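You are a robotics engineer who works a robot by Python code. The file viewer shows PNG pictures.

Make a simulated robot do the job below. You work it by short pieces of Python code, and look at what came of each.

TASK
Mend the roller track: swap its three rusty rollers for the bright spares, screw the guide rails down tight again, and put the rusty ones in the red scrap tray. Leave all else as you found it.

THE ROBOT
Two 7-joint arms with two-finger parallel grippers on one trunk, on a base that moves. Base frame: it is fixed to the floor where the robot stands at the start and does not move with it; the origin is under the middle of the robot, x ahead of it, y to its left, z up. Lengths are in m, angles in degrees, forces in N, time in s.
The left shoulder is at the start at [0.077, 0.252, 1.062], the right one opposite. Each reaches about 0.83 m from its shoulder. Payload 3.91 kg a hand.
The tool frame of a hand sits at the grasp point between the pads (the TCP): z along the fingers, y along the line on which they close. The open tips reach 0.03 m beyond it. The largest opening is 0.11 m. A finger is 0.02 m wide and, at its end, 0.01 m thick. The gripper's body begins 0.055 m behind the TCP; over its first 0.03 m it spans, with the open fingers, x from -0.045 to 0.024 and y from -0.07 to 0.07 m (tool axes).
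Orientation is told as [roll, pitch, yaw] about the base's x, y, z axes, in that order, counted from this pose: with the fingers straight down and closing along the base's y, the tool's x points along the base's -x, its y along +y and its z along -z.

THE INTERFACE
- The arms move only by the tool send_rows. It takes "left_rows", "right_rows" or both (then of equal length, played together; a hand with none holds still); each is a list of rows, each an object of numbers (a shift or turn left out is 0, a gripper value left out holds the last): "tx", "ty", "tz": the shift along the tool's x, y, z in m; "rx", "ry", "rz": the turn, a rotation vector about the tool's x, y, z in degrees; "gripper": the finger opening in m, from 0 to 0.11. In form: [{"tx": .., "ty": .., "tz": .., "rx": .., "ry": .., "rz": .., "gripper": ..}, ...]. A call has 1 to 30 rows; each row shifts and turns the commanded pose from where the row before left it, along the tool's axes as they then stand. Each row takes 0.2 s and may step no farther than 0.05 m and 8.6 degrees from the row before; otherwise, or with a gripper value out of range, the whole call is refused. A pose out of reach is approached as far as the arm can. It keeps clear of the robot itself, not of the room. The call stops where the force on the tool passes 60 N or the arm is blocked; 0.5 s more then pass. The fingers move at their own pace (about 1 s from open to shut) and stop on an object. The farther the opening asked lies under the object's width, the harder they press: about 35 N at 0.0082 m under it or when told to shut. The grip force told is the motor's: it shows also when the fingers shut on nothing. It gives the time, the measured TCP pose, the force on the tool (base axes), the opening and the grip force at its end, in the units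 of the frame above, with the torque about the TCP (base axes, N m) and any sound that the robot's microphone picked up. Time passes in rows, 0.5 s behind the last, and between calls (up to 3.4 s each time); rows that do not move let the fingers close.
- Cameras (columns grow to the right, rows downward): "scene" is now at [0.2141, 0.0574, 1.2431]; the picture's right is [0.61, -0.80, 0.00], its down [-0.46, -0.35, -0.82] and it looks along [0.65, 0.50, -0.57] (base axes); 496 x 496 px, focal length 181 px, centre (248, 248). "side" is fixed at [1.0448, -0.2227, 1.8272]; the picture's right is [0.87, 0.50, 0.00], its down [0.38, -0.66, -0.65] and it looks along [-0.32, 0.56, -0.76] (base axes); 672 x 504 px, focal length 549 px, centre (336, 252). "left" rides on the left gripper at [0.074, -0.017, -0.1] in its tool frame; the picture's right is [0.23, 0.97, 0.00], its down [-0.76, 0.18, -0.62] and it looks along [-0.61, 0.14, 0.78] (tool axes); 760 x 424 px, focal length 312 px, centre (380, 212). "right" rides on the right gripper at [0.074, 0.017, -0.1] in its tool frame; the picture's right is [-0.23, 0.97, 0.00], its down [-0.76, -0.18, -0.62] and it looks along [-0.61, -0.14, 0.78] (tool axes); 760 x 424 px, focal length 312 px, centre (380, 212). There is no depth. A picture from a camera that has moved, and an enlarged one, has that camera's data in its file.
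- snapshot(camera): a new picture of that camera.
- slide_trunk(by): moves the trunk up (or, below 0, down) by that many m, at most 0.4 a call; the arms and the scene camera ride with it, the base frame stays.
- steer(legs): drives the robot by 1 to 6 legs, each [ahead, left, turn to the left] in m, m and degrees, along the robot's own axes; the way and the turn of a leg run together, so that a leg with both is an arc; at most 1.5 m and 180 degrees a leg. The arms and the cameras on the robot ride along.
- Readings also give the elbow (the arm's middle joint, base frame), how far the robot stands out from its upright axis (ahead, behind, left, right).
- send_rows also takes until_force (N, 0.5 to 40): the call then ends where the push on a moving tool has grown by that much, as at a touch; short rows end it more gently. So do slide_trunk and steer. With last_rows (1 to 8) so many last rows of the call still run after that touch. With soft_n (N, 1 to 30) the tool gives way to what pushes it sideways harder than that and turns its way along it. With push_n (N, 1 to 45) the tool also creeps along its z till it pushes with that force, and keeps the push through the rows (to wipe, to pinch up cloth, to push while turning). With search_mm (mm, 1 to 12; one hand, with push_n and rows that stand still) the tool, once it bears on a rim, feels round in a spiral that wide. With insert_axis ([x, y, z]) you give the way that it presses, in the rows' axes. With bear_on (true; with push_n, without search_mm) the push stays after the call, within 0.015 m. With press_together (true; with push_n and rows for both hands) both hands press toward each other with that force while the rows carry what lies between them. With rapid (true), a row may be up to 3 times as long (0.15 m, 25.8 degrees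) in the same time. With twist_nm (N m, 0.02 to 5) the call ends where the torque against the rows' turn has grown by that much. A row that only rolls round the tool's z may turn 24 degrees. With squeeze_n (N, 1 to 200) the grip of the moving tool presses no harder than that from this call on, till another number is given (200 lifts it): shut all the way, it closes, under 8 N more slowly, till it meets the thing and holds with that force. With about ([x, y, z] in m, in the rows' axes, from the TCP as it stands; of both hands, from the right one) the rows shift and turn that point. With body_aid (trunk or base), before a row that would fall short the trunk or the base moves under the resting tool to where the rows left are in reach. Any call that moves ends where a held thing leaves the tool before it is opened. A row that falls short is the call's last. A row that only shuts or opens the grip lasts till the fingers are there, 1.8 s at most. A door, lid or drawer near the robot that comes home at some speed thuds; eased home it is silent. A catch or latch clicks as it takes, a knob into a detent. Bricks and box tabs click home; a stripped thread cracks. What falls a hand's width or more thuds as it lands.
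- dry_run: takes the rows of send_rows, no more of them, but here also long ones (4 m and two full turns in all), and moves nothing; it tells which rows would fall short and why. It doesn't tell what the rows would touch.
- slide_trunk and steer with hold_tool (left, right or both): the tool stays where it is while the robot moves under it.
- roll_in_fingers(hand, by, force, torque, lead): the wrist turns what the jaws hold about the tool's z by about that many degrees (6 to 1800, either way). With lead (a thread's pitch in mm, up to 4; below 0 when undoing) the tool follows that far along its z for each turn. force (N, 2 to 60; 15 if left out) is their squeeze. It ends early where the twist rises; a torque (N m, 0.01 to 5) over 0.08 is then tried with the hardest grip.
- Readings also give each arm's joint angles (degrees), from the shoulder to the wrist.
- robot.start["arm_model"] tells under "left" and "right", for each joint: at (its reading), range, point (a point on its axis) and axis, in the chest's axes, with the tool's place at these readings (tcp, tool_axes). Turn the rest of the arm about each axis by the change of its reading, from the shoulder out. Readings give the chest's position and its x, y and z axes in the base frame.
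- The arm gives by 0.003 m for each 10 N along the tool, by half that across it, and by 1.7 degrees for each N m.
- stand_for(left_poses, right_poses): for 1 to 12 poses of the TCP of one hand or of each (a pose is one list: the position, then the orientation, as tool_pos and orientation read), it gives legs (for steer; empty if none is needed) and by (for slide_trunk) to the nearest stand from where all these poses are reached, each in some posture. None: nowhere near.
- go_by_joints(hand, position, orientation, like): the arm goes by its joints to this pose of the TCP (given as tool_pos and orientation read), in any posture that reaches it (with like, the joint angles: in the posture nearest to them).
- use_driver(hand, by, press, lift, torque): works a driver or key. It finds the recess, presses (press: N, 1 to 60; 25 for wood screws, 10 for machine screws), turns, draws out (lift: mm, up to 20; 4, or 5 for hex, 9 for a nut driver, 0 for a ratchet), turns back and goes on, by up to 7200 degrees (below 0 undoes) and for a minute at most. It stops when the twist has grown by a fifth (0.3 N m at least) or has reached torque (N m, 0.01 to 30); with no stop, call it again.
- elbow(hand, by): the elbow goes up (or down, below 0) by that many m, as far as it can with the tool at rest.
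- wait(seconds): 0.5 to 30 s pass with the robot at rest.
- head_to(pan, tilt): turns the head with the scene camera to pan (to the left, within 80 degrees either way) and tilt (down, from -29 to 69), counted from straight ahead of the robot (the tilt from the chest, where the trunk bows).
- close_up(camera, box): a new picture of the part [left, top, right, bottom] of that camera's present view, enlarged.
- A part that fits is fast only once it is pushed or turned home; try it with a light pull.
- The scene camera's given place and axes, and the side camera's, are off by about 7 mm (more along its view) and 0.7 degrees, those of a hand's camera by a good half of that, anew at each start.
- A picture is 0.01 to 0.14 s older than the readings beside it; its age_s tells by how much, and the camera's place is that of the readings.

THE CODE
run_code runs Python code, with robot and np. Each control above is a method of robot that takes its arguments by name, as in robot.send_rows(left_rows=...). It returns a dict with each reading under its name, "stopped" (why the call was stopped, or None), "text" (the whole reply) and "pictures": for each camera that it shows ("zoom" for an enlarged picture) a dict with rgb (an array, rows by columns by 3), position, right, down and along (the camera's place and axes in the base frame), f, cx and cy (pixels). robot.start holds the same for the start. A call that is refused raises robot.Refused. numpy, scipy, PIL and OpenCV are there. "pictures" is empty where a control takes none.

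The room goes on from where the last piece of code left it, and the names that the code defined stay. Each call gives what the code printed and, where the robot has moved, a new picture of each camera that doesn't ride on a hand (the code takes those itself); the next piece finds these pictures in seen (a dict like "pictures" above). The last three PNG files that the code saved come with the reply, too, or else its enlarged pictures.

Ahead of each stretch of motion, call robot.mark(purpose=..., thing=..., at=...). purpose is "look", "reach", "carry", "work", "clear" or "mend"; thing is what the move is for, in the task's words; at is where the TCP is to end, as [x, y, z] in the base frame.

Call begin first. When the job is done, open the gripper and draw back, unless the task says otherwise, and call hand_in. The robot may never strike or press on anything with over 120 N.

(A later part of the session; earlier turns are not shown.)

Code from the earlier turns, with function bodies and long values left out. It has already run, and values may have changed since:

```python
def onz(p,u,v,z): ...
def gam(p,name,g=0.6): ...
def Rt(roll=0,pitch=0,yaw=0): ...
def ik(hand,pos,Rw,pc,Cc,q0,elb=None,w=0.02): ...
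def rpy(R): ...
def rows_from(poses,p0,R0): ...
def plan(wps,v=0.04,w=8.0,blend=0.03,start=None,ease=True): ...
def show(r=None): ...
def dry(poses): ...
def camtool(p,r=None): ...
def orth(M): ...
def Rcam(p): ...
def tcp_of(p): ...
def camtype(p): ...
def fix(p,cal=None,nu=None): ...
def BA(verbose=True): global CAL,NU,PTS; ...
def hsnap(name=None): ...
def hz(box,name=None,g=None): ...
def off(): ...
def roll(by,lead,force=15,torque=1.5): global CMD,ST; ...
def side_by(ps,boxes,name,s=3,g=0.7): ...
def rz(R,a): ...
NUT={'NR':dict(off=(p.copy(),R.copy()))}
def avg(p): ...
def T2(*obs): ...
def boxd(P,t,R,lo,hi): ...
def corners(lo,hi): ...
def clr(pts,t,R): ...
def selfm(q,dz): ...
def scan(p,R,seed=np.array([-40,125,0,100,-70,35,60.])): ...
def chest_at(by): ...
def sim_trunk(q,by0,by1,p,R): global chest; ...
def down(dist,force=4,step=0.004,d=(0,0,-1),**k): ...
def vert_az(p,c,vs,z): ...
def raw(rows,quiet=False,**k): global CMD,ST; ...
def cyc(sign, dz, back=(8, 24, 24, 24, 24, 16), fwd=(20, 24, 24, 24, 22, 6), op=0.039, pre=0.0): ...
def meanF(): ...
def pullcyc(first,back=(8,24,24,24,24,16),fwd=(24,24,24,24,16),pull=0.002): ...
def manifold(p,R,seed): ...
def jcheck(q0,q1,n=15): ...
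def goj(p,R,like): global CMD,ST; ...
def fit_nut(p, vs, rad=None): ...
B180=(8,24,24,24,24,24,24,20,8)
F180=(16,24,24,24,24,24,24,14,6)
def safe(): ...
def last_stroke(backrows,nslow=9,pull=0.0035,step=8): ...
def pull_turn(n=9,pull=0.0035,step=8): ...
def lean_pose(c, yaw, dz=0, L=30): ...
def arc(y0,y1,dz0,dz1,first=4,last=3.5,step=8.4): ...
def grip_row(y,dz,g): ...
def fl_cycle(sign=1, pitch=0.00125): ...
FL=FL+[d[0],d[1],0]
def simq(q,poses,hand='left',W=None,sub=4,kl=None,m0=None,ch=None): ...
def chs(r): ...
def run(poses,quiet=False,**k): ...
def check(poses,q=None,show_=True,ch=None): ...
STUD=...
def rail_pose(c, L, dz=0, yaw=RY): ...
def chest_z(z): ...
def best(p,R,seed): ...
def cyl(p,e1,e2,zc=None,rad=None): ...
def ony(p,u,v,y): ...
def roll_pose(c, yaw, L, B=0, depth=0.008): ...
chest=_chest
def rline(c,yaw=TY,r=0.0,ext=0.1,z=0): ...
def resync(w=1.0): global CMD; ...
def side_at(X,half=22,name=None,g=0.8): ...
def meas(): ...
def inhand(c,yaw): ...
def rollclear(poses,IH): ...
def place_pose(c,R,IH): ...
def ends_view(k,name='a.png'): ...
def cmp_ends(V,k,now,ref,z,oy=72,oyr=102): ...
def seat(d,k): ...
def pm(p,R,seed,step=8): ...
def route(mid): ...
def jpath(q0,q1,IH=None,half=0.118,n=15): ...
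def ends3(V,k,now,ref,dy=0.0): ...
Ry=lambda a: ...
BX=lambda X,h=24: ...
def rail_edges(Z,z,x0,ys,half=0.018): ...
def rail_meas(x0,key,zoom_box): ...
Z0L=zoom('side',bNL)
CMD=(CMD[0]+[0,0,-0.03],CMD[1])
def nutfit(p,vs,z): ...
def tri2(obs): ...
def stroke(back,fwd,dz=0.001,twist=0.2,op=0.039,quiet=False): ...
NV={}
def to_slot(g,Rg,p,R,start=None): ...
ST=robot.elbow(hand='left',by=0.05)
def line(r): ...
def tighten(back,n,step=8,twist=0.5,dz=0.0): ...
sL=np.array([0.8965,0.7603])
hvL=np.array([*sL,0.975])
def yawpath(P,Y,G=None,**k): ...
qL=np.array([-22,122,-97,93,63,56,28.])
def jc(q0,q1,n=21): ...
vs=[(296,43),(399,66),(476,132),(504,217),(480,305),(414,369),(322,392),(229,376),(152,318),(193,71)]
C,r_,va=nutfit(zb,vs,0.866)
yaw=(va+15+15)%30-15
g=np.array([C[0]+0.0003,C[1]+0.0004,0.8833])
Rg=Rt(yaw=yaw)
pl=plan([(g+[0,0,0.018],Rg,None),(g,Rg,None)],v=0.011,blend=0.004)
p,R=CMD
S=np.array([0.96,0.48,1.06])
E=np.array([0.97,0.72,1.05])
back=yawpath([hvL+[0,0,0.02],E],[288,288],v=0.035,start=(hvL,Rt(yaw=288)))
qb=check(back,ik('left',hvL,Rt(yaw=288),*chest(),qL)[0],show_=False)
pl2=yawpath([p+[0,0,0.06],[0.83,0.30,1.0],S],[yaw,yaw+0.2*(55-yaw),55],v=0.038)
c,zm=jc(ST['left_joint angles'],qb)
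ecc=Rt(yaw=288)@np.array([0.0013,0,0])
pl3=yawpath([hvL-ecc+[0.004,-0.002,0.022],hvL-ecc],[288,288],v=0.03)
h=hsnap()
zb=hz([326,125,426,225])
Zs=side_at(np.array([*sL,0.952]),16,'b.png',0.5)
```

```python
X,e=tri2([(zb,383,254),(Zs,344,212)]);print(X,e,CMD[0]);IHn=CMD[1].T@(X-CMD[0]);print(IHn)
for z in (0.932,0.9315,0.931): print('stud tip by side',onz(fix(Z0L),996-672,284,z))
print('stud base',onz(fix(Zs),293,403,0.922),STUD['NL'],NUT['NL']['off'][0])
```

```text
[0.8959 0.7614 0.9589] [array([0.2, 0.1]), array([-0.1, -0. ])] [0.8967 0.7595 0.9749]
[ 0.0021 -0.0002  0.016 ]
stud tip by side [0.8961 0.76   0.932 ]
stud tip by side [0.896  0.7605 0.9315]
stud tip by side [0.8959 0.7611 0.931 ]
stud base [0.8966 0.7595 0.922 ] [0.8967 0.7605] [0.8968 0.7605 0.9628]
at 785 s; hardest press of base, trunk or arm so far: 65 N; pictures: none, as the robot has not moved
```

```python
p,R=CMD;p=p+[0.0002,-0.0008,0]
ps=[(p+[0,0,-z],R,None) for z in [0.002,0.005,0.008,0.010,0.012,0.014,0.016,0.0175]]
run(ps,until_force=4.5)
h=hsnap();off()
zb=hz([326,135,426,225]);gam(zb,'a.png',0.5)
Zs=side_at(np.array([*sL,0.945]),15,'b.png',0.5)
```

```text
t 787.1 tcp [0.8974, 0.7584, 0.9602] [-0.2, 0.0, -72.1] F [-0.4, 0.1, -1.5] M [-0.02, 0.03, 0.01] w 0.0298 gf 34.4
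  q [-18.0, 122.0, -98.5, 92.4, 60.8, 54.1, 29.6] elb [0.8205, 0.5138, 1.3164] chest [0.2772, 0.3714, 1.2036] stopped: None
   ["left joints allow a turn about the tool's z of: [280.0, -150.0]", 'hardest press of base, trunk or arm so far: 65 N']
off mm [ 0.5 -0.3  2.8] [ 0.7 -0.5  2.5] rot [-0.05  0.06  0.16]
at 787 s; hardest press of base, trunk or arm so far: 65 N; pictures: scene, side, a.png, b.png
```

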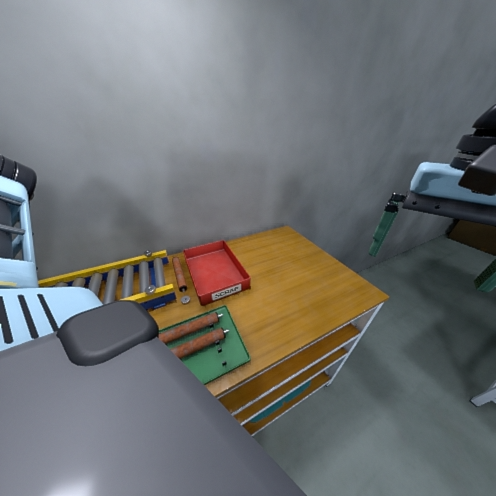

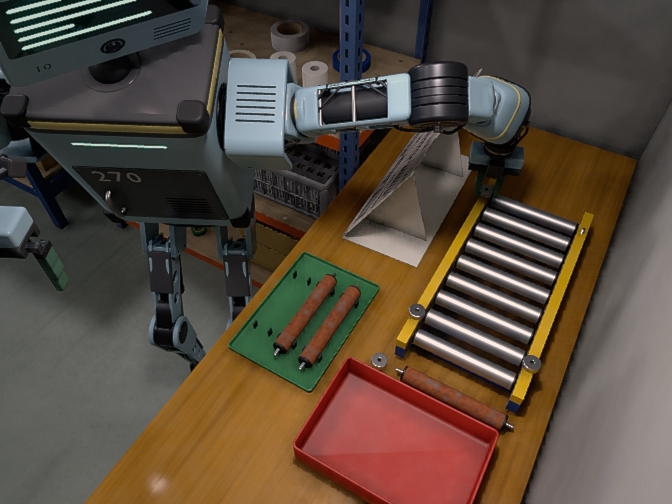

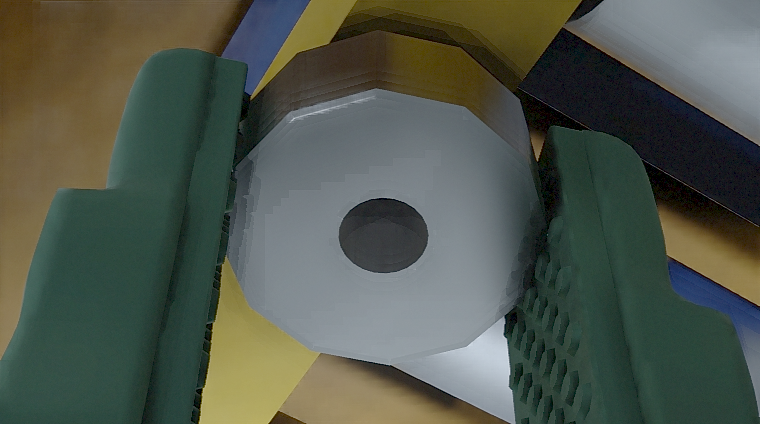

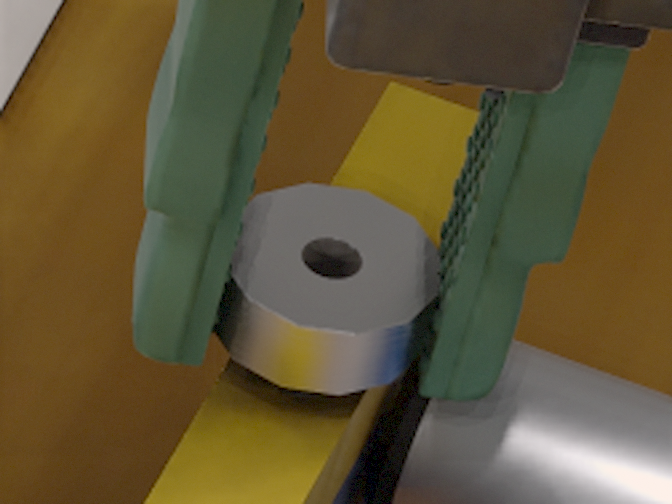

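```python
resync();p,R=CMD;ab=np.array([0.002,-0.0002,0]);c0=p+R@ab
robot.mark(purpose='work',thing='thumb nut on the near left stud',at=[float(c0[0]),float(c0[1]),0.956])
F178=(6,16,24,24,24,24,24,22,14)
check([(p,rz(R,-a),None) for a in np.cumsum(F178)])
try:
    r=raw([dict()]+[dict(rz=a) for a in F178],push_n=4,twist_nm=0.3,about=[float(a) for a in ab])
except robot.Refused as ex:
    print(ex);r=raw([dict(rz=4)]+[dict(rz=8.5)]*20+[dict(rz=4)],push_n=4,twist_nm=0.3,about=[float(a) for a in ab])
if not r['stopped']: CMD=(c0-CMD[1]@ab,CMD[1])
print(safe())
h=hsnap();off()
Zs2=side_at(np.array([*sL,0.945]),15);side_by([Zs,Zs2],[(130,80,530,480)]*2,'b.png',2,0.55)
```

```text
n 9 clear [0.046 0.068 0.199 0.195] at [0 0 8 5] ens [0.046, 0.046, 0.044] err 0.0 q [  22.  127. -107.   92.   20.   37. -122.] elb [0.76  0.599 1.376] margin J2 20
t 790.0 tcp [0.8962, 0.7631, 0.9586] [-0.1, 0.2, 109.8] F [0.5, -1.2, 3.9] M [-0.04, -0.03, 0.06] w 0.0287 gf 35.1
  q [26.9, 128.2, -108.9, 92.3, 14.0, 36.8, -118.8] elb [0.7511, 0.6103, 1.3772] chest [0.2771, 0.371, 1.2036] stopped: None
   ["left joints allow a turn about the tool's z of: [110.0, -320.0]", 'hardest press of base, trunk or arm so far: 65 N']
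[0.0441 0.0695 0.1895 0.2339]
off mm [ 0.4  1.2 -1.4] [-0.5 -0.1  0.7] rot [-0.16 -0.52 -0.25]
at 790 s; hardest press of base, trunk or arm so far: 65 N; pictures: scene, side, b.png
```

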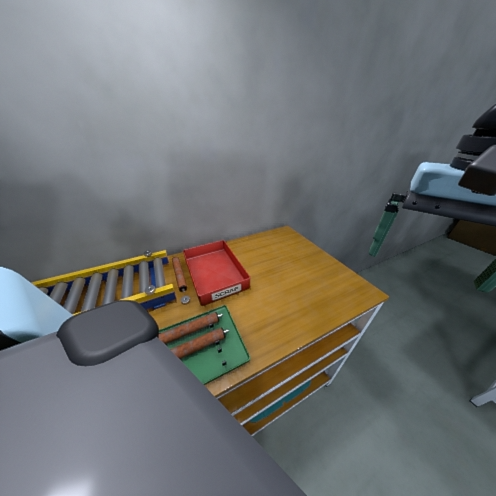

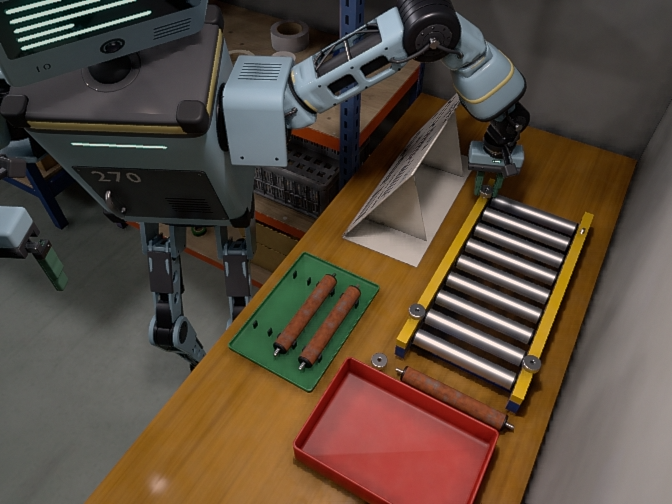

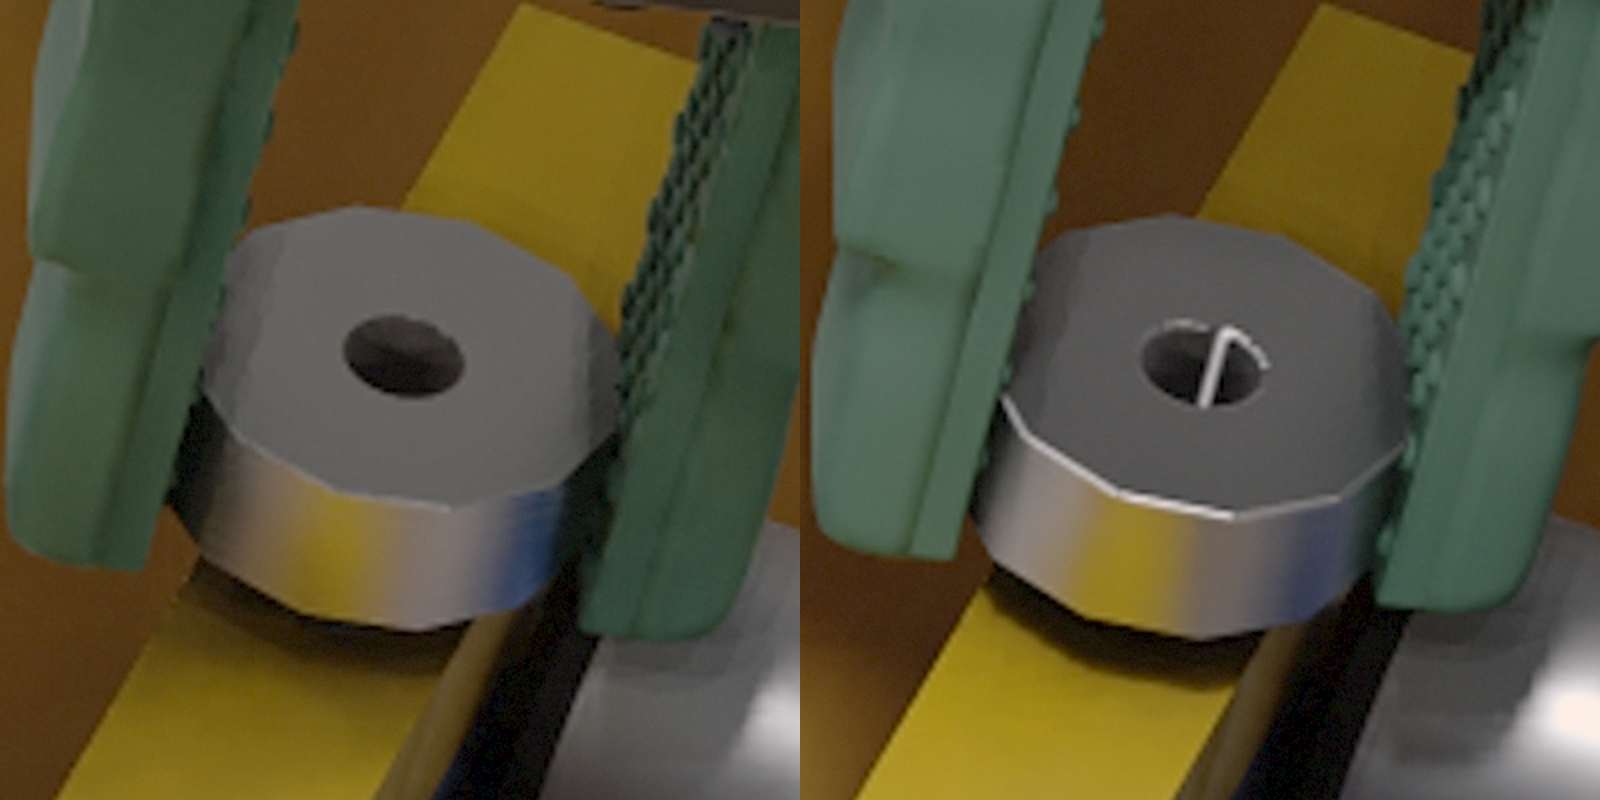

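```python
n=1;r=ST
while n<8 and not r['stopped'] and safe()[0]>0.03 and safe()[2]>0.08:
    zt=0.9605-0.000625*(n+1)-(0.0006 if n>=6 else 0);dz=float(np.clip(r['left_tool_pos'][2]-zt,-0.0008,0.0012))
    rows=cyc(1,-dz,B180,F180)
    if n==1: rows[1].update(tx=0.002,ty=-0.0002)
    r=raw(rows,twist_nm=0.45,quiet=True);line(r);n+=1
print(n)
h=hsnap();off();zb=hz([326,135,426,225]);gam(zb,'a.png',0.5)
Zs3=side_at(np.array([*sL,0.945]),15);side_by([Zs2,Zs3],[(130,80,530,480)]*2,'b.png',2,0.55)
```

```text
795.4 [0.8964, 0.7607, 0.9559] [0.1, -0.1, 109.7] F [1.4, -3.5, 0.3] Mz 0.03 w 0.0287 [  26.  128. -108.   92.   14.   37. -119.] [0.044 0.071 0.191 0.233] 1.2019 
800.6 [0.8961, 0.7596, 0.9585] [0.1, 0.1, 109.5] F [1.1, -2.5, 2.7] Mz 0.01 w 0.0287 [  25.  128. -108.   92.   15.   37. -120.] [0.047 0.07  0.192 0.234] 1.2055 
806.4 [0.8968, 0.7612, 0.9563] [0.2, 0.0, 109.7] F [-0.4, -1.3, -3.1] Mz 0.05 w 0.0287 [  25.  128. -108.   92.   15.   37. -119.] [0.044 0.072 0.192 0.233] 1.2043 
811.6 [0.8972, 0.7601, 0.9585] [-0.1, 0.0, 109.7] F [2.6, -4.0, 1.8] Mz 0.07 w 0.0287 [  24.  128. -108.   92.   16.   37. -120.] [0.045 0.07  0.194 0.233] 1.2043 
817.2 [0.8967, 0.7606, 0.957] [0.0, -0.1, 109.8] F [-1.1, -3.2, -0.1] Mz 0.02 w 0.0287 [  24.  127. -108.   92.   17.   37. -120.] [0.044 0.071 0.194 0.233] 1.2044 
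822.5 [0.8965, 0.7597, 0.9562] [0.0, -0.1, 109.7] F [3.5, -0.9, 1.2] Mz 0.01 w 0.0287 [  23.  127. -108.   92.   18.   37. -121.] [0.044 0.071 0.194 0.233] 1.2053 
827.8 [0.8965, 0.7596, 0.9548] [0.0, 0.1, 109.7] F [1.2, -3.0, 1.9] Mz 0.1 w 0.0287 [  24.  127. -108.   92.   18.   37. -122.] [0.043 0.072 0.197 0.234] 1.2037 
8
off mm [-0.2 -0.5 -3.4] [-0.9 -0.5 -3.5] rot [-0.17 -0.15 -0.43]
at 828 s; hardest press of base, trunk or arm so far: 65 N; pictures: scene, side, a.png, b.png
```

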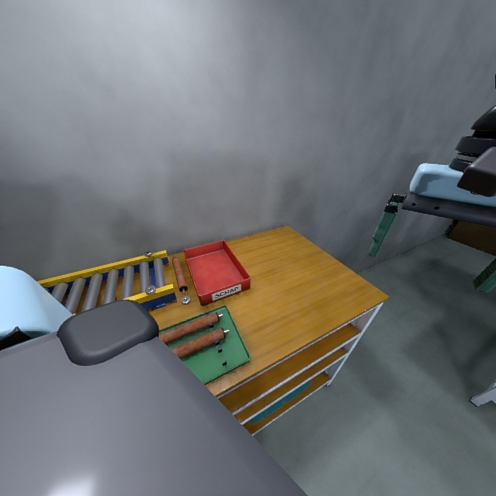

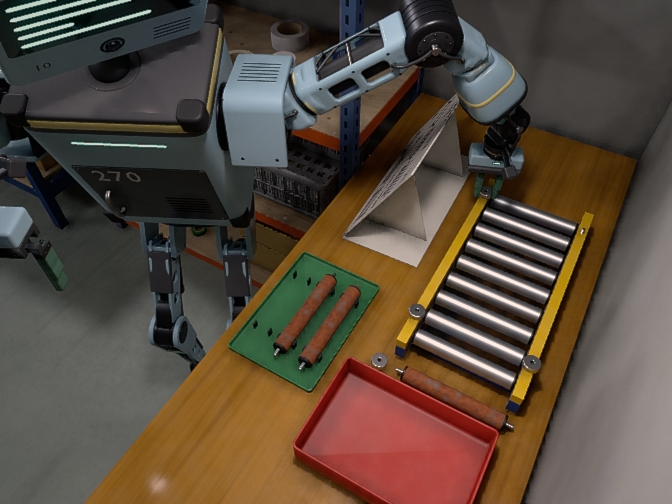

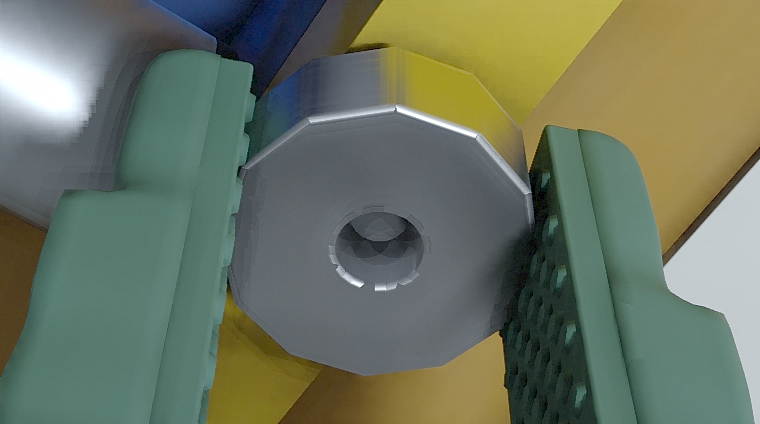

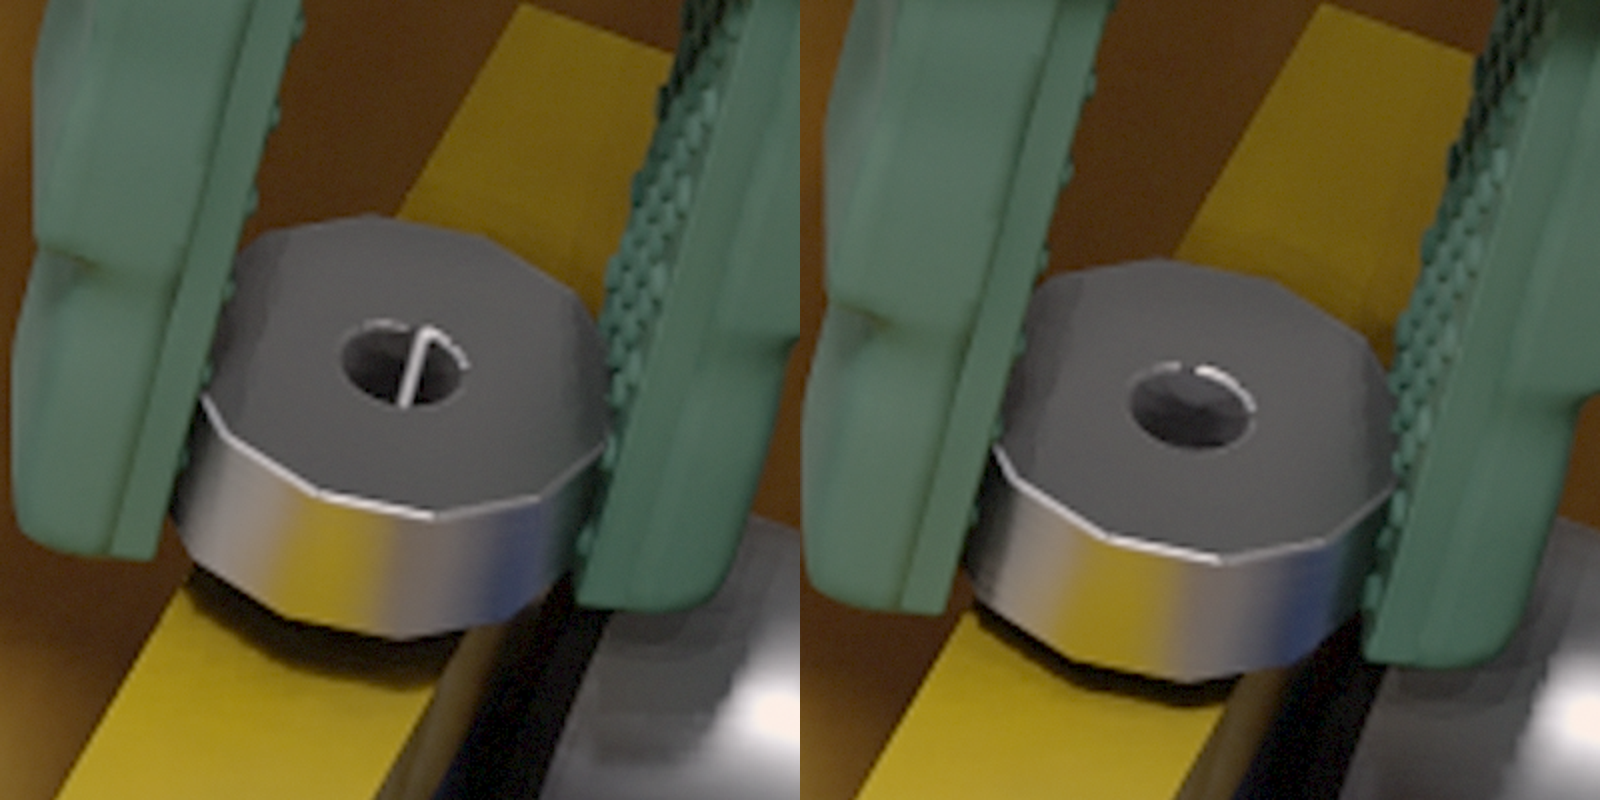

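```python
B150=(8,24,24,24,24,24,14,8)
r=tighten(B150,18,step=7,twist=0.52)
h=hsnap();zb0=hz([326,135,426,225])
if r['stopped']:
    r=raw([dict(rz=3)]*7+[dict()],quiet=True);line(r)
h=hsnap();off();zb=hz([326,135,426,225]);side_by([zb0,zb],[(180,0,580,424)]*2,'a.png',2,0.5)
```

```text
838.2 [0.8958, 0.7609, 0.9541] [0.0, 0.2, 144.8] F [-0.3, -0.2, -0.1] Mz -0.18 w 0.0289 [  15.  125. -107.   92.   31.   39.  -96.] [0.043 0.079 0.209 0.2  ] 1.2036 stopped in row 18 (left hand): the torque grew by the amount asked; th
turned 115.19999999999999
839.8 [0.8957, 0.761, 0.9541] [0.1, 0.3, 125.4] F [-1.1, -2.9, -0.1] Mz 0.58 w 0.0289 [  20.  126. -108.   92.   24.   38. -110.] [0.043 0.072 0.201 0.215] 1.2036 
off mm [-0.1  0.1  0. ] [ 0.8 -0.1  0.2] rot [-0.23  0.1   1.55]
at 840 s; hardest press of base, trunk or arm so far: 65 N; pictures: scene, side, a.png
```

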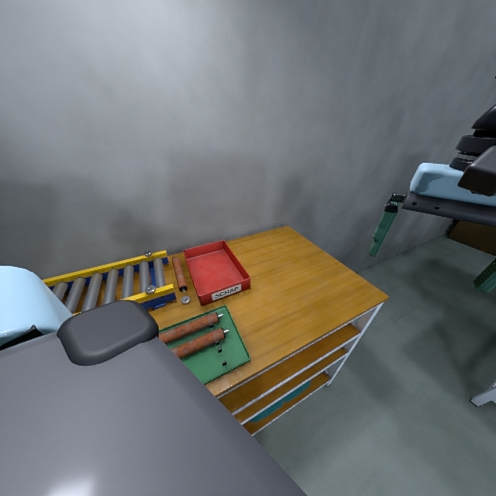

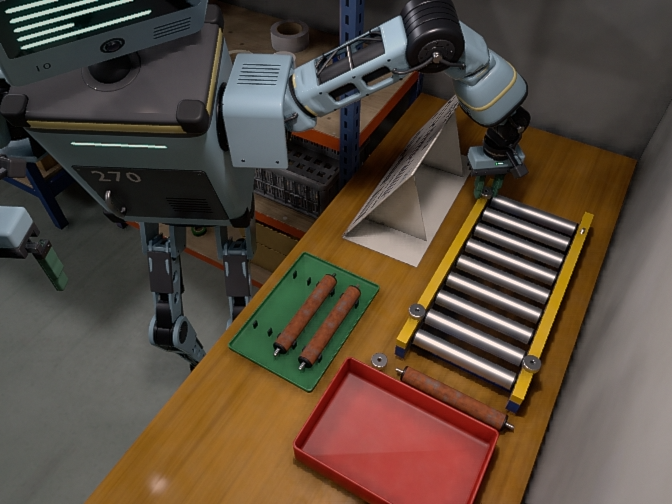

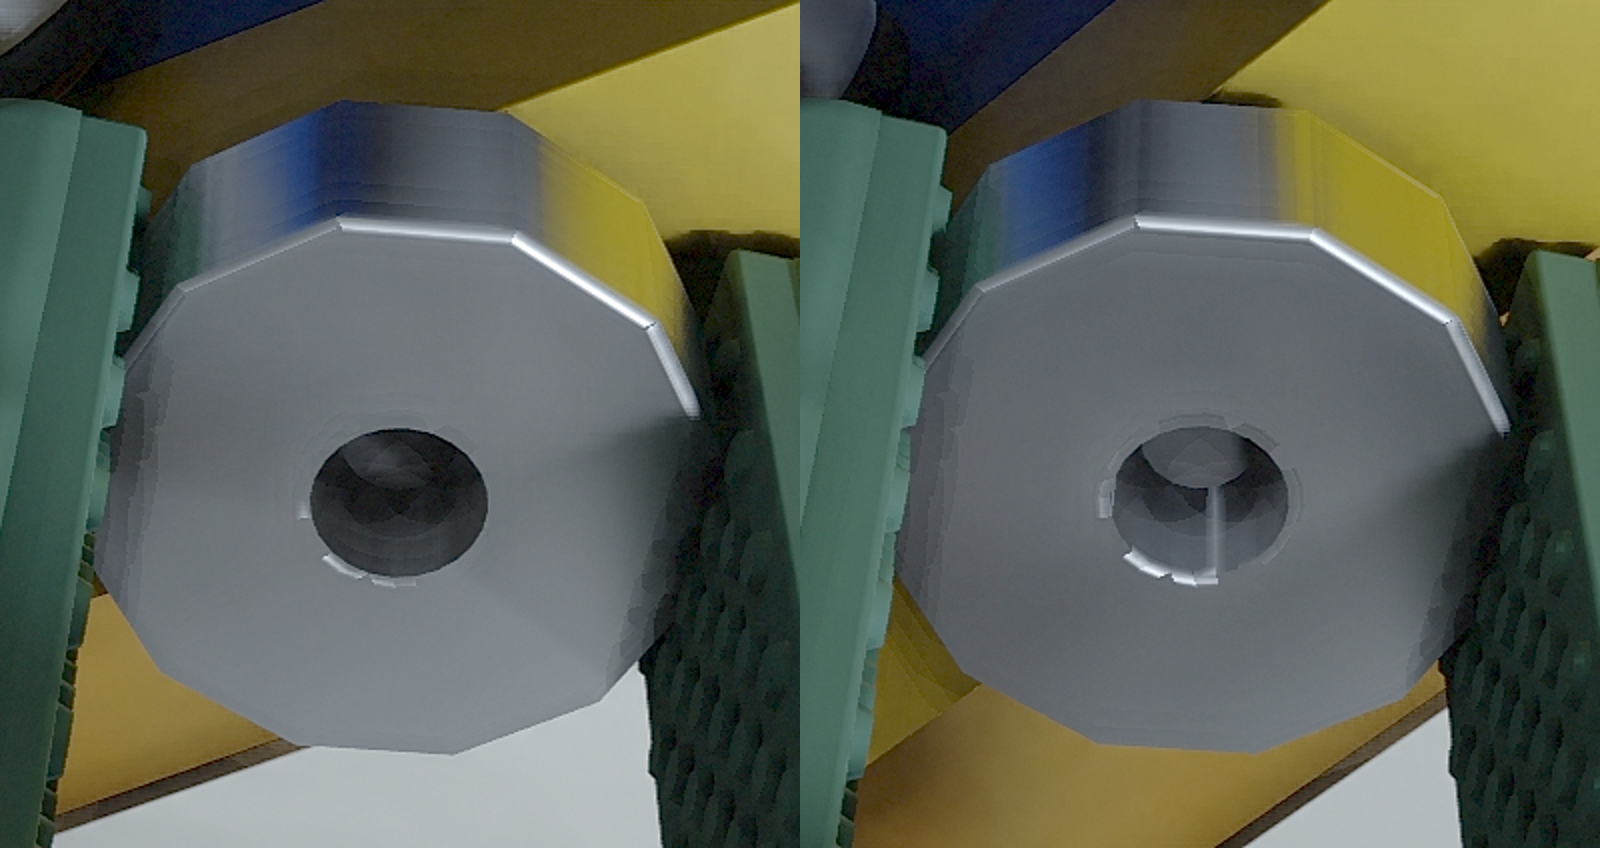

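```python
print(CMD[0],rpy(CMD[1]))
C,va=NV['FL'];yP=180+((va-1.5+15+15)%30-15);print(yP)
cP=np.array([C[0]+0.0003,C[1]+0.0003,0.866])
gP,RP=lean_pose(cP,yP);print(gP)
hP=gP-RP[:,2]*0.035
for sd in ([-22,124,-1,129,-131,58,150],[-22,124,-1,129,49,-58,-30]):
    print('manifold');pm(gP,RP,sd,7)
pH,RH=lean_pose(FL,245,0.02)
print('FL');pm(pH,RH,[-37,116,-72,52,27,39,39],6)
```

```text
[0.8958 0.7609 0.9541] [ -0.0717   0.1867 123.7999]
186.51023429279516
[0.8501 0.2795 0.8828]
manifold
[ -31.  146.   -8.  126. -130.   42.  166.] [0.785 0.34  1.346] [0.17  0.219 0.241 0.307] 1
[ -29.  134.   -2.  126. -128.   52.  155.] [0.814 0.394 1.324] [0.14  0.219 0.241 0.307] 13
[ -30.  122.    6.  126. -129.   62.  146.] [0.834 0.446 1.288] [0.103 0.219 0.241 0.307] 18
[ -35.  111.   17.  126. -130.   71.  138.] [0.842 0.488 1.247] [0.07  0.219 0.239 0.307] 18
[ -45.  104.   31.  126. -132.   77.  133.] [0.843 0.513 1.215] [0.043 0.219 0.236 0.307] 18
[ -57.  101.   45.  126. -134.   81.  129.] [0.841 0.526 1.195] [0.024 0.219 0.233 0.307] 9
manifold
[-31. 146.  -8. 126.  50. -42. -14.] [0.785 0.34  1.346] [0.17  0.219 0.241 0.307] 1
[-29. 134.  -2. 126.  52. -52. -25.] [0.814 0.394 1.324] [0.14  0.219 0.241 0.307] 13
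[-30. 122.   6. 126.  51. -62. -34.] [0.834 0.446 1.288] [0.103 0.219 0.241 0.307] 18
[-35. 111.  17. 126.  50. -71. -42.] [0.842 0.488 1.247] [0.07  0.219 0.239 0.307] 18
[-45. 104.  31. 126.  48. -77. -47.] [0.843 0.513 1.215] [0.043 0.219 0.236 0.307] 18
[-57. 101.  45. 126.  46. -81. -51.] [0.841 0.526 1.195] [0.024 0.219 0.233 0.307] 9
FL
[-65. 120. -76.  52.  63.  49.  26.] [0.847 0.469 1.203] [0.052 0.259 0.24  0.026] 1
[-55. 119. -74.  52.  50.  45.  29.] [0.846 0.478 1.223] [0.061 0.259 0.24  0.026] 11
[-46. 117. -72.  52.  37.  42.  35.] [0.843 0.49  1.24 ] [0.069 0.259 0.239 0.026] 20
[-37. 116. -71.  52.  24.  39.  40.] [0.84  0.503 1.253] [0.075 0.259 0.237 0.026] 29
[-29. 115. -70.  52.  10.  38.  47.] [0.836 0.518 1.263] [0.08  0.259 0.235 0.026] 32
[-20. 113. -70.  52.  -3.  38.  53.] [0.831 0.533 1.271] [0.084 0.259 0.232 0.026] 34
[-11. 112. -70.  52. -16.  38.  60.] [0.826 0.548 1.276] [0.087 0.259 0.227 0.026] 35
[ -1. 111. -71.  52. -28.  40.  66.] [0.821 0.565 1.279] [0.089 0.259 0.222 0.026] 36
[  9. 110. -73.  52. -41.  42.  71.] [0.815 0.582 1.278] [0.09  0.259 0.216 0.026] 37
[ 21. 108. -75.  52. -52.  45.  75.] [0.809 0.599 1.275] [0.089 0.259 0.209 0.026] 39
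[ 33. 108. -78.  52. -62.  49.  78.] [0.803 0.615 1.269] [0.084 0.259 0.201 0.026] 39
[ 46. 107. -82.  52. -72.  53.  80.] [0.797 0.629 1.26 ] [0.078 0.259 0.194 0.026] 40
[ 59. 107. -87.  52. -81.  57.  82.] [0.791 0.642 1.249] [0.07  0.259 0.187 0.026] 40
[ 73. 106. -91.  52. -89.  61.  82.] [0.786 0.653 1.236] [0.057 0.259 0.18  0.026] 41
[ 87. 107. -96.  52. -98.  65.  82.] [0.781 0.662 1.221] [0.043 0.259 0.175 0.026] 40
[ 100.  107. -100.   52. -106.   69.   81.] [0.777 0.669 1.203] [0.027 0.259 0.17  0.026] 40
[ 114.  108. -104.   52. -114.   74.   79.] [0.774 0.673 1.184] [0.009 0.259 0.168 0.026] 39
[ 128.  109. -107.   52. -123.   78.   77.] [0.772 0.673 1.163] [-0.011  0.259  0.166  0.026] 37
[ 141.  111. -109.   52. -133.   82.   73.] [0.771 0.67  1.142] [-0.031  0.259  0.168  0.026] 29
[ 153.  113. -110.   52. -143.   86.   70.] [0.771 0.662 1.12 ] [-0.051  0.259  0.172  0.026] 17
[ 165.  114. -110.   52. -154.   88.   65.] [0.774 0.65  1.1  ] [-0.057  0.259  0.178  0.026] 5
at 840 s; hardest press of base, trunk or arm so far: 65 N; pictures: none, as the robot has not moved
```

```python
p,R=CMD;R=rz(R,0.5);qn=np.array(ST['left_joint angles'])
qPf=np.array([-29,128,1,126,51,-57,-30.])
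res=[]
for S in ([0.92,0.74,1.02],[0.96,0.68,1.04],[0.97,0.55,1.04],[0.96,0.45,1.04],[0.96,0.45,1.08]):
    pl=yawpath([p+[0,0,0.035],S],[124,124],v=0.038);o=simq(qn,pl);qa=o[-1][0]
    cm=min(clr(pts,P[0],P[1])[:3].min() for (qq,pts,e),P in zip(o,pl))
    for up in (0.06,0.10,0.14):
        Ep=hP+[0,0,up];qb=check([(hP+[0,0,up*k/4],RP,None) for k in range(5)],ik('left',gP,RP,*chest(),qPf)[0],show_=False)
        c,zm=jc(qa,qb);print(S,up,qa.round(),qb.round(),c.round(3),round(zm,3),round(cm,3))
print('to FL')
qF=np.array([-37,116,-72,52,27,39,39.])
for up in (0.06,0.10,0.14):
    qb=check([(hP+[0,0,up*k/4],RP,None) for k in range(5)],ik('left',gP,RP,*chest(),qPf)[0],show_=False)
    for d in ([0,0,0.04],[-0.03,-0.02,0.05],[-0.06,-0.05,0.06]):
        qe=check([(pH+np.array(d)*k/4,RH,None) for k in range(5)],ik('left',pH,RH,*chest(),qF)[0],show_=False)
        c,zm=jc(qb,qe);print(up,d,qe.round(),c.round(3),round(zm,3))
```

```text
[0.92, 0.74, 1.02] 0.06 [  14.  133. -103.   91.   22.   46. -106.] [ -8. 132.  -4. 134.  66. -59. -38.] [0.053 0.075 0.214 0.136] 0.909 0.053
[0.92, 0.74, 1.02] 0.1 [  14.  133. -103.   91.   22.   46. -106.] [  1. 134.  -6. 135.  73. -59. -44.] [0.059 0.075 0.214 0.134] 0.932 0.053
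[0.92, 0.74, 1.02] 0.14 [  14.  133. -103.   91.   22.   46. -106.] [  8. 136.  -7. 135.  82. -60. -52.] [0.067 0.075 0.214 0.13 ] 0.95 0.053
[0.96, 0.68, 1.04] 0.06 [  5. 136. -92.  89.  21.  49. -97.] [ -8. 132.  -4. 134.  66. -59. -38.] [0.069 0.114 0.23  0.122] 0.91 0.053
[0.96, 0.68, 1.04] 0.1 [  5. 136. -92.  89.  21.  49. -97.] [  1. 134.  -6. 135.  73. -59. -44.] [0.075 0.114 0.23  0.121] 0.937 0.053
[0.96, 0.68, 1.04] 0.14 [  5. 136. -92.  89.  21.  49. -97.] [  8. 136.  -7. 135.  82. -60. -52.] [0.083 0.114 0.23  0.118] 0.959 0.053
[0.97, 0.55, 1.04] 0.06 [ -2. 145. -73.  98.  17.  44. -80.] [ -8. 132.  -4. 134.  66. -59. -38.] [0.095 0.122 0.241 0.136] 0.919 0.053
[0.97, 0.55, 1.04] 0.1 [ -2. 145. -73.  98.  17.  44. -80.] [  1. 134.  -6. 135.  73. -59. -44.] [0.101 0.122 0.24  0.136] 0.949 0.053
[0.97, 0.55, 1.04] 0.14 [ -2. 145. -73.  98.  17.  44. -80.] [  8. 136.  -7. 135.  82. -60. -52.] [0.107 0.122 0.237 0.134] 0.972 0.053
[0.96, 0.45, 1.04] 0.06 [  5. 145. -55. 102. -10.  41. -46.] [ -8. 132.  -4. 134.  66. -59. -38.] [0.128 0.144 0.239 0.152] 0.946 0.054
[0.96, 0.45, 1.04] 0.1 [  5. 145. -55. 102. -10.  41. -46.] [  1. 134.  -6. 135.  73. -59. -44.] [0.133 0.144 0.239 0.152] 0.985 0.054
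[0.96, 0.45, 1.04] 0.14 [  5. 145. -55. 102. -10.  41. -46.] [  8. 136.  -7. 135.  82. -60. -52.] [0.138 0.144 0.237 0.152] 1.001 0.054
[0.96, 0.45, 1.08] 0.06 [ 15. 145. -54. 101. -21.  48. -38.] [ -8. 132.  -4. 134.  66. -59. -38.] [0.143 0.145 0.228 0.152] 0.947 0.053
[0.96, 0.45, 1.08] 0.1 [ 15. 145. -54. 101. -21.  48. -38.] [  1. 134.  -6. 135.  73. -59. -44.] [0.149 0.145 0.228 0.152] 0.987 0.053
[0.96, 0.45, 1.08] 0.14 [ 15. 145. -54. 101. -21.  48. -38.] [  8. 136.  -7. 135.  82. -60. -52.] [0.155 0.145 0.228 0.152] 1.027 0.053
to FL
0.06 [0, 0, 0.04] [-33. 119. -78.  53.  27.  43.  37.] [0.071 0.204 0.238 0.026] 0.85
0.06 [-0.03, -0.02, 0.05] [-29. 127. -80.  68.  28.  37.  34.] [0.07  0.186 0.241 0.056] 0.86
0.06 [-0.06, -0.05, 0.06] [-26. 135. -80.  81.  29.  32.  33.] [0.07  0.172 0.241 0.086] 0.869
0.1 [0, 0, 0.04] [-33. 119. -78.  53.  27.  43.  37.] [0.079 0.206 0.238 0.022] 0.874
0.1 [-0.03, -0.02, 0.05] [-29. 127. -80.  68.  28.  37.  34.] [0.078 0.197 0.24  0.055] 0.883
0.1 [-0.06, -0.05, 0.06] [-26. 135. -80.  81.  29.  32.  33.] [0.076 0.179 0.24  0.086] 0.893
0.14 [0, 0, 0.04] [-33. 119. -78.  53.  27.  43.  37.] [0.087 0.207 0.237 0.016] 0.896
0.14 [-0.03, -0.02, 0.05] [-29. 127. -80.  68.  28.  37.  34.] [0.086 0.199 0.237 0.05 ] 0.905
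0.14 [-0.06, -0.05, 0.06] [-26. 135. -80.  81.  29.  32.  33.] [0.083 0.188 0.237 0.082] 0.915
at 840 s; hardest press of base, trunk or arm so far: 65 N; pictures: none, as the robot has not moved
```

```python
p,R=CMD
robot.mark(purpose='clear',thing='thumb nut on the near left stud',at=[float(a) for a in p+[0,0,0.035]])
run([(p,R,0.04)],quiet=True)
robot.mark(purpose='reach',thing='thumb nut for the far left stud',at=[float(a) for a in gP])
S=[0.97,0.56,1.05]
pl=plan([(p+[0,0,0.04],R,0.04),(np.array(S),R,0.04)],v=0.038);check(pl)
run(pl);print(safe())
up=0.13;Ep=hP+[0,0,up];qb=check([(hP+[0,0,up*k/4],RP,None) for k in range(5)],ik('left',gP,RP,*chest(),qPf)[0],show_=False)
c,zm=jc(ST['left_joint angles'],qb);print(qb.round(),c,zm)
if c.min()>0.05 and zm>0.96:
    goj(Ep,RP,qb);print(safe())
    pl=plan([(hP+[-0.005,0,0.012],RP,0.04),(hP+RP[:,2]*0.008,RP,0.04)],v=0.034,blend=0.01)
    check(pl+plan([(gP,RP,None)],start=pl[-1][:2]))
    h=hsnap('a.png');off()
```

```text
n 9 clear [0.053 0.056 0.201 0.142] at [0 1 0 8] ens [0.053, 0.053, 0.053] err 0.0 q [  1. 145. -75.  97.  14.  45. -79.] elb [0.747 0.474 1.436] margin J2 2
t 842.7 tcp [0.9699, 0.5616, 1.0497] [0.1, 0.2, 124.2] F [-0.3, -0.7, 0.0] M [0.0, -0.02, -0.01] w 0.0399 gf 0.1
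  q [-5.6, 146.1, -76.2, 97.1, 24.4, 47.2, -86.7] elb [0.7546, 0.4491, 1.4289] chest [0.2778, 0.3728, 1.2036] stopped: None
   ["left joints allow a turn about the tool's z of: [150.0, -260.0]", 'hardest press of base, trunk or arm so far: 65 N']
[0.1366 0.1216 0.2405 0.1419]
[  6. 136.  -7. 135.  80. -60. -50.] [0.1027 0.122  0.2374 0.1327] 0.958788437722667
at 843 s; hardest press of base, trunk or arm so far: 65 N; pictures: scene, side
```

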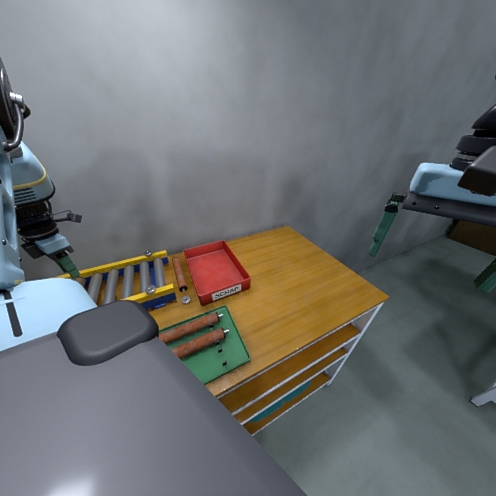

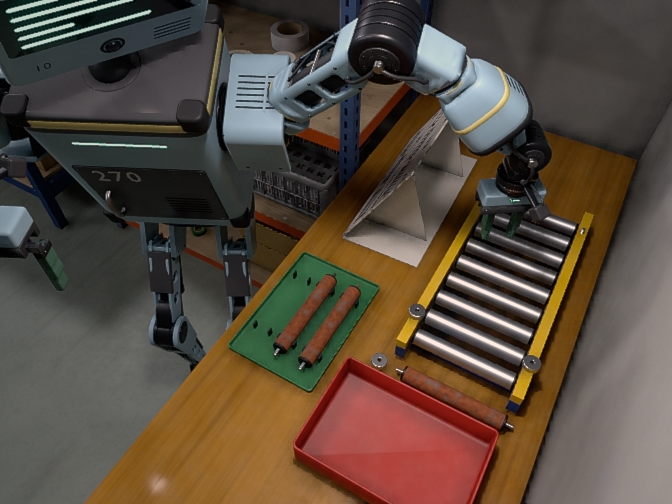

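```python
up=0.15;Ep=hP+[0,0,up];qb=check([(hP+[0,0,up*k/4],RP,None) for k in range(5)],ik('left',gP,RP,*chest(),qPf)[0],show_=False)
c,zm=jc(ST['left_joint angles'],qb);print(qb.round(),c,zm)
goj(Ep,RP,qb);print(safe())
pl=plan([(hP+[-0.005,0,0.012],RP,0.04),(hP+RP[:,2]*0.008,RP,0.04)],v=0.034,blend=0.01)
check(pl+plan([(gP,RP,None)],start=pl[-1][:2]))
h=hsnap('a.png');off()
```

```text
[ 10. 137.  -7. 135.  84. -61. -53.] [0.1063 0.122  0.2351 0.1317] 0.9702393475978665
t 846.0 tcp [0.8312, 0.2767, 1.0626] [0.0, 30.1, -173.7] F [-0.6, -0.5, 0.3] M [0.02, 0.01, -0.01] w 0.0399 gf 0.0
  q [10.9, 136.0, -6.8, 135.2, 83.3, -61.6, -53.6] elb [0.7514, 0.5014, 1.4259] chest [0.2779, 0.3718, 1.2025] stopped: None
   ['hardest press of base, trunk or arm so far: 65 N']
[0.186  0.2076 0.2352 0.3259]
n 10 clear [0.121 0.207 0.237 0.307] at [9 0 0 9] ens [0.115, 0.098, 0.11] err 0.0 q [-29. 127.   2. 126.  52. -58. -30.] elb [0.826 0.422 1.306] margin J4 8
off mm [-1.5 -0.8 -0.5] [-0.6  0.7  0.5] rot [ 0.1  -0.17 -0.12]
at 846 s; hardest press of base, trunk or arm so far: 65 N; pictures: scene, side, a.png
```

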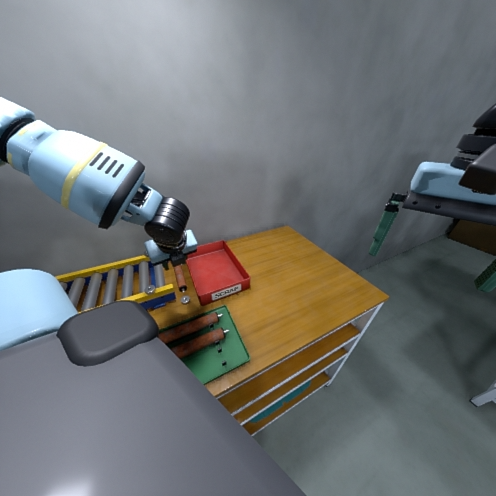

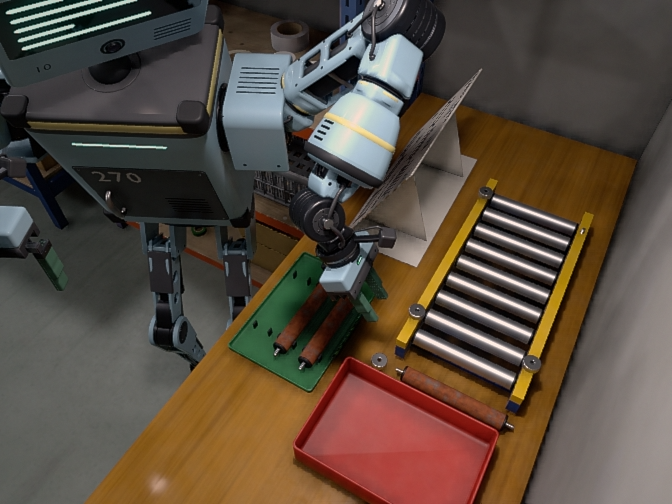

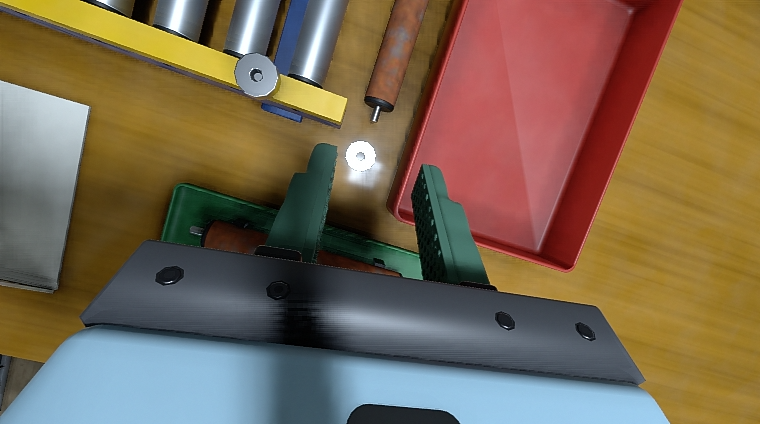

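```python
resync(0.5)
pl=plan([(hP+[-0.005,0,0.012],RP,0.04),(hP+RP[:,2]*0.008,RP,0.04)],v=0.034,blend=0.01)
run(pl);print(safe())
h=hsnap('a.png');off();resync();h['cmd']=(CMD[0].copy(),CMD[1].copy())
zb=hz([326,115,426,205]);gam(zb,'b.png',0.9)
```

```text
t 847.8 tcp [0.8374, 0.2781, 0.9082] [-0.1, 30.1, -173.7] F [-0.3, 0.8, -1.3] M [0.02, -0.01, -0.03] w 0.0399 gf 0.1
  q [-24.5, 126.1, 2.7, 129.5, 54.9, -61.5, -32.2] elb [0.8241, 0.4365, 1.3172] chest [0.2778, 0.374, 1.2041] stopped: None
   ["left joints allow a turn about the tool's z of: [150.0, -220.0]", 'hardest press of base, trunk or arm so far: 65 N']
[0.1205 0.2149 0.2393 0.3197]
off mm [0.8 0.1 2. ] [-0.8 -1.7  1.1] rot [ 0.23 -0.18 -0.17]
at 848 s; hardest press of base, trunk or arm so far: 65 N; pictures: scene, side, a.png, b.png
```

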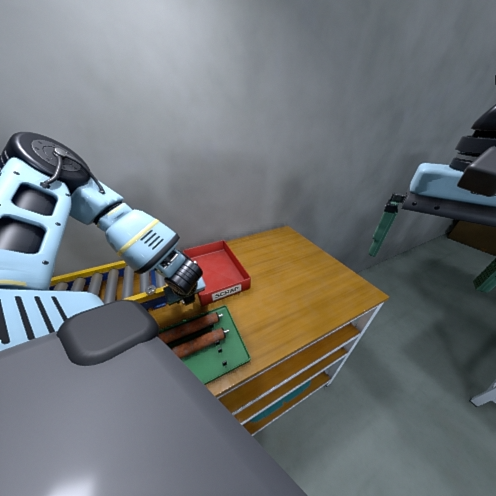

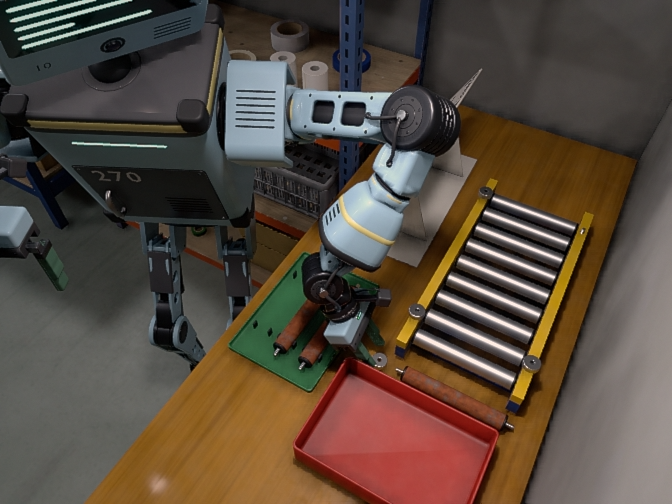

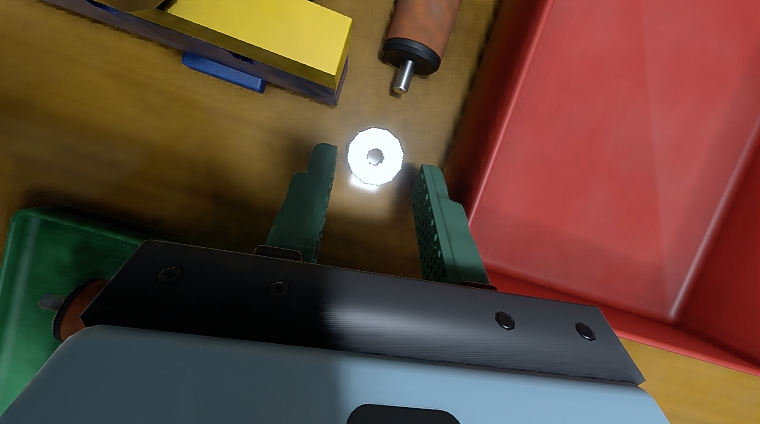

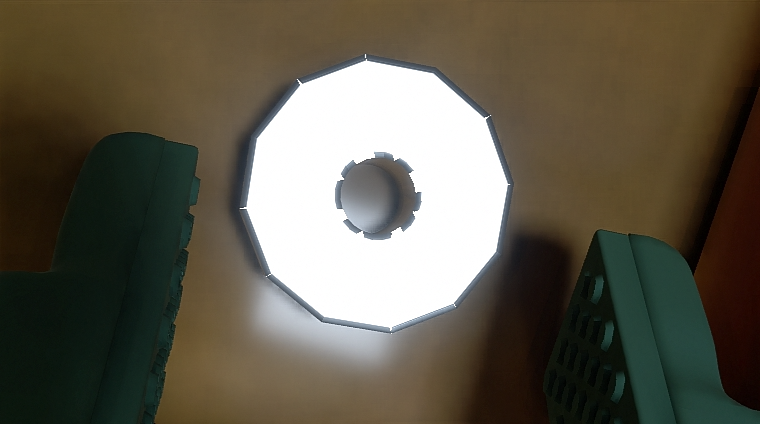

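```python
vs=[(366,54),(435,66),(491,115),(514,183),(502,254),(456,308),(391,333),(321,322),(265,276),(240,208),(251,136),(298,79)]
C,r_,va=nutfit(zb,vs,0.866);print(C,r_,va)
yP=180+((va+15+15)%30-15);cP=np.array([C[0],C[1],0.866]);gP,RP=lean_pose(cP,yP,0.0006);print(yP,gP)
pl=plan([(gP,RP,None)],v=0.011)
run(pl+[(gP,RP,0.0)]);print(safe())
h=hsnap();off();resync(0.7);h['cmd']=(CMD[0].copy(),CMD[1].copy())
zb=hz([326,125,426,225]);gam(zb,'a.png',0.8)
Zs=side_at(cP,15,'b.png',0.6)
```

```text
[0.86   0.2802 0.866 ] 0.01591792832708005 -7.4869013181501
187.5130986818499 [0.8498 0.2788 0.8834]
t 849.6 tcp [0.8501, 0.2792, 0.8816] [0.5, 29.9, -171.8] F [0.4, 0.7, 0.4] M [-0.01, 0.0, -0.04] w 0.0298 gf 34.9
  q [-30.4, 125.1, 4.4, 125.5, 52.3, -59.7, -30.4] elb [0.8293, 0.431, 1.2968] chest [0.2778, 0.374, 1.2041] stopped: None
   ["left joints allow a turn about the tool's z of: [160.0, -220.0]", 'hardest press of base, trunk or arm so far: 65 N']
[0.1131 0.2206 0.2393 0.307 ]
off mm [ 0.3  0.4 -1.8] [-0.7  0.8 -1.4] rot [-0.21  0.02  0.38]
at 850 s; hardest press of base, trunk or arm so far: 65 N; pictures: scene, side, a.png, b.png
```

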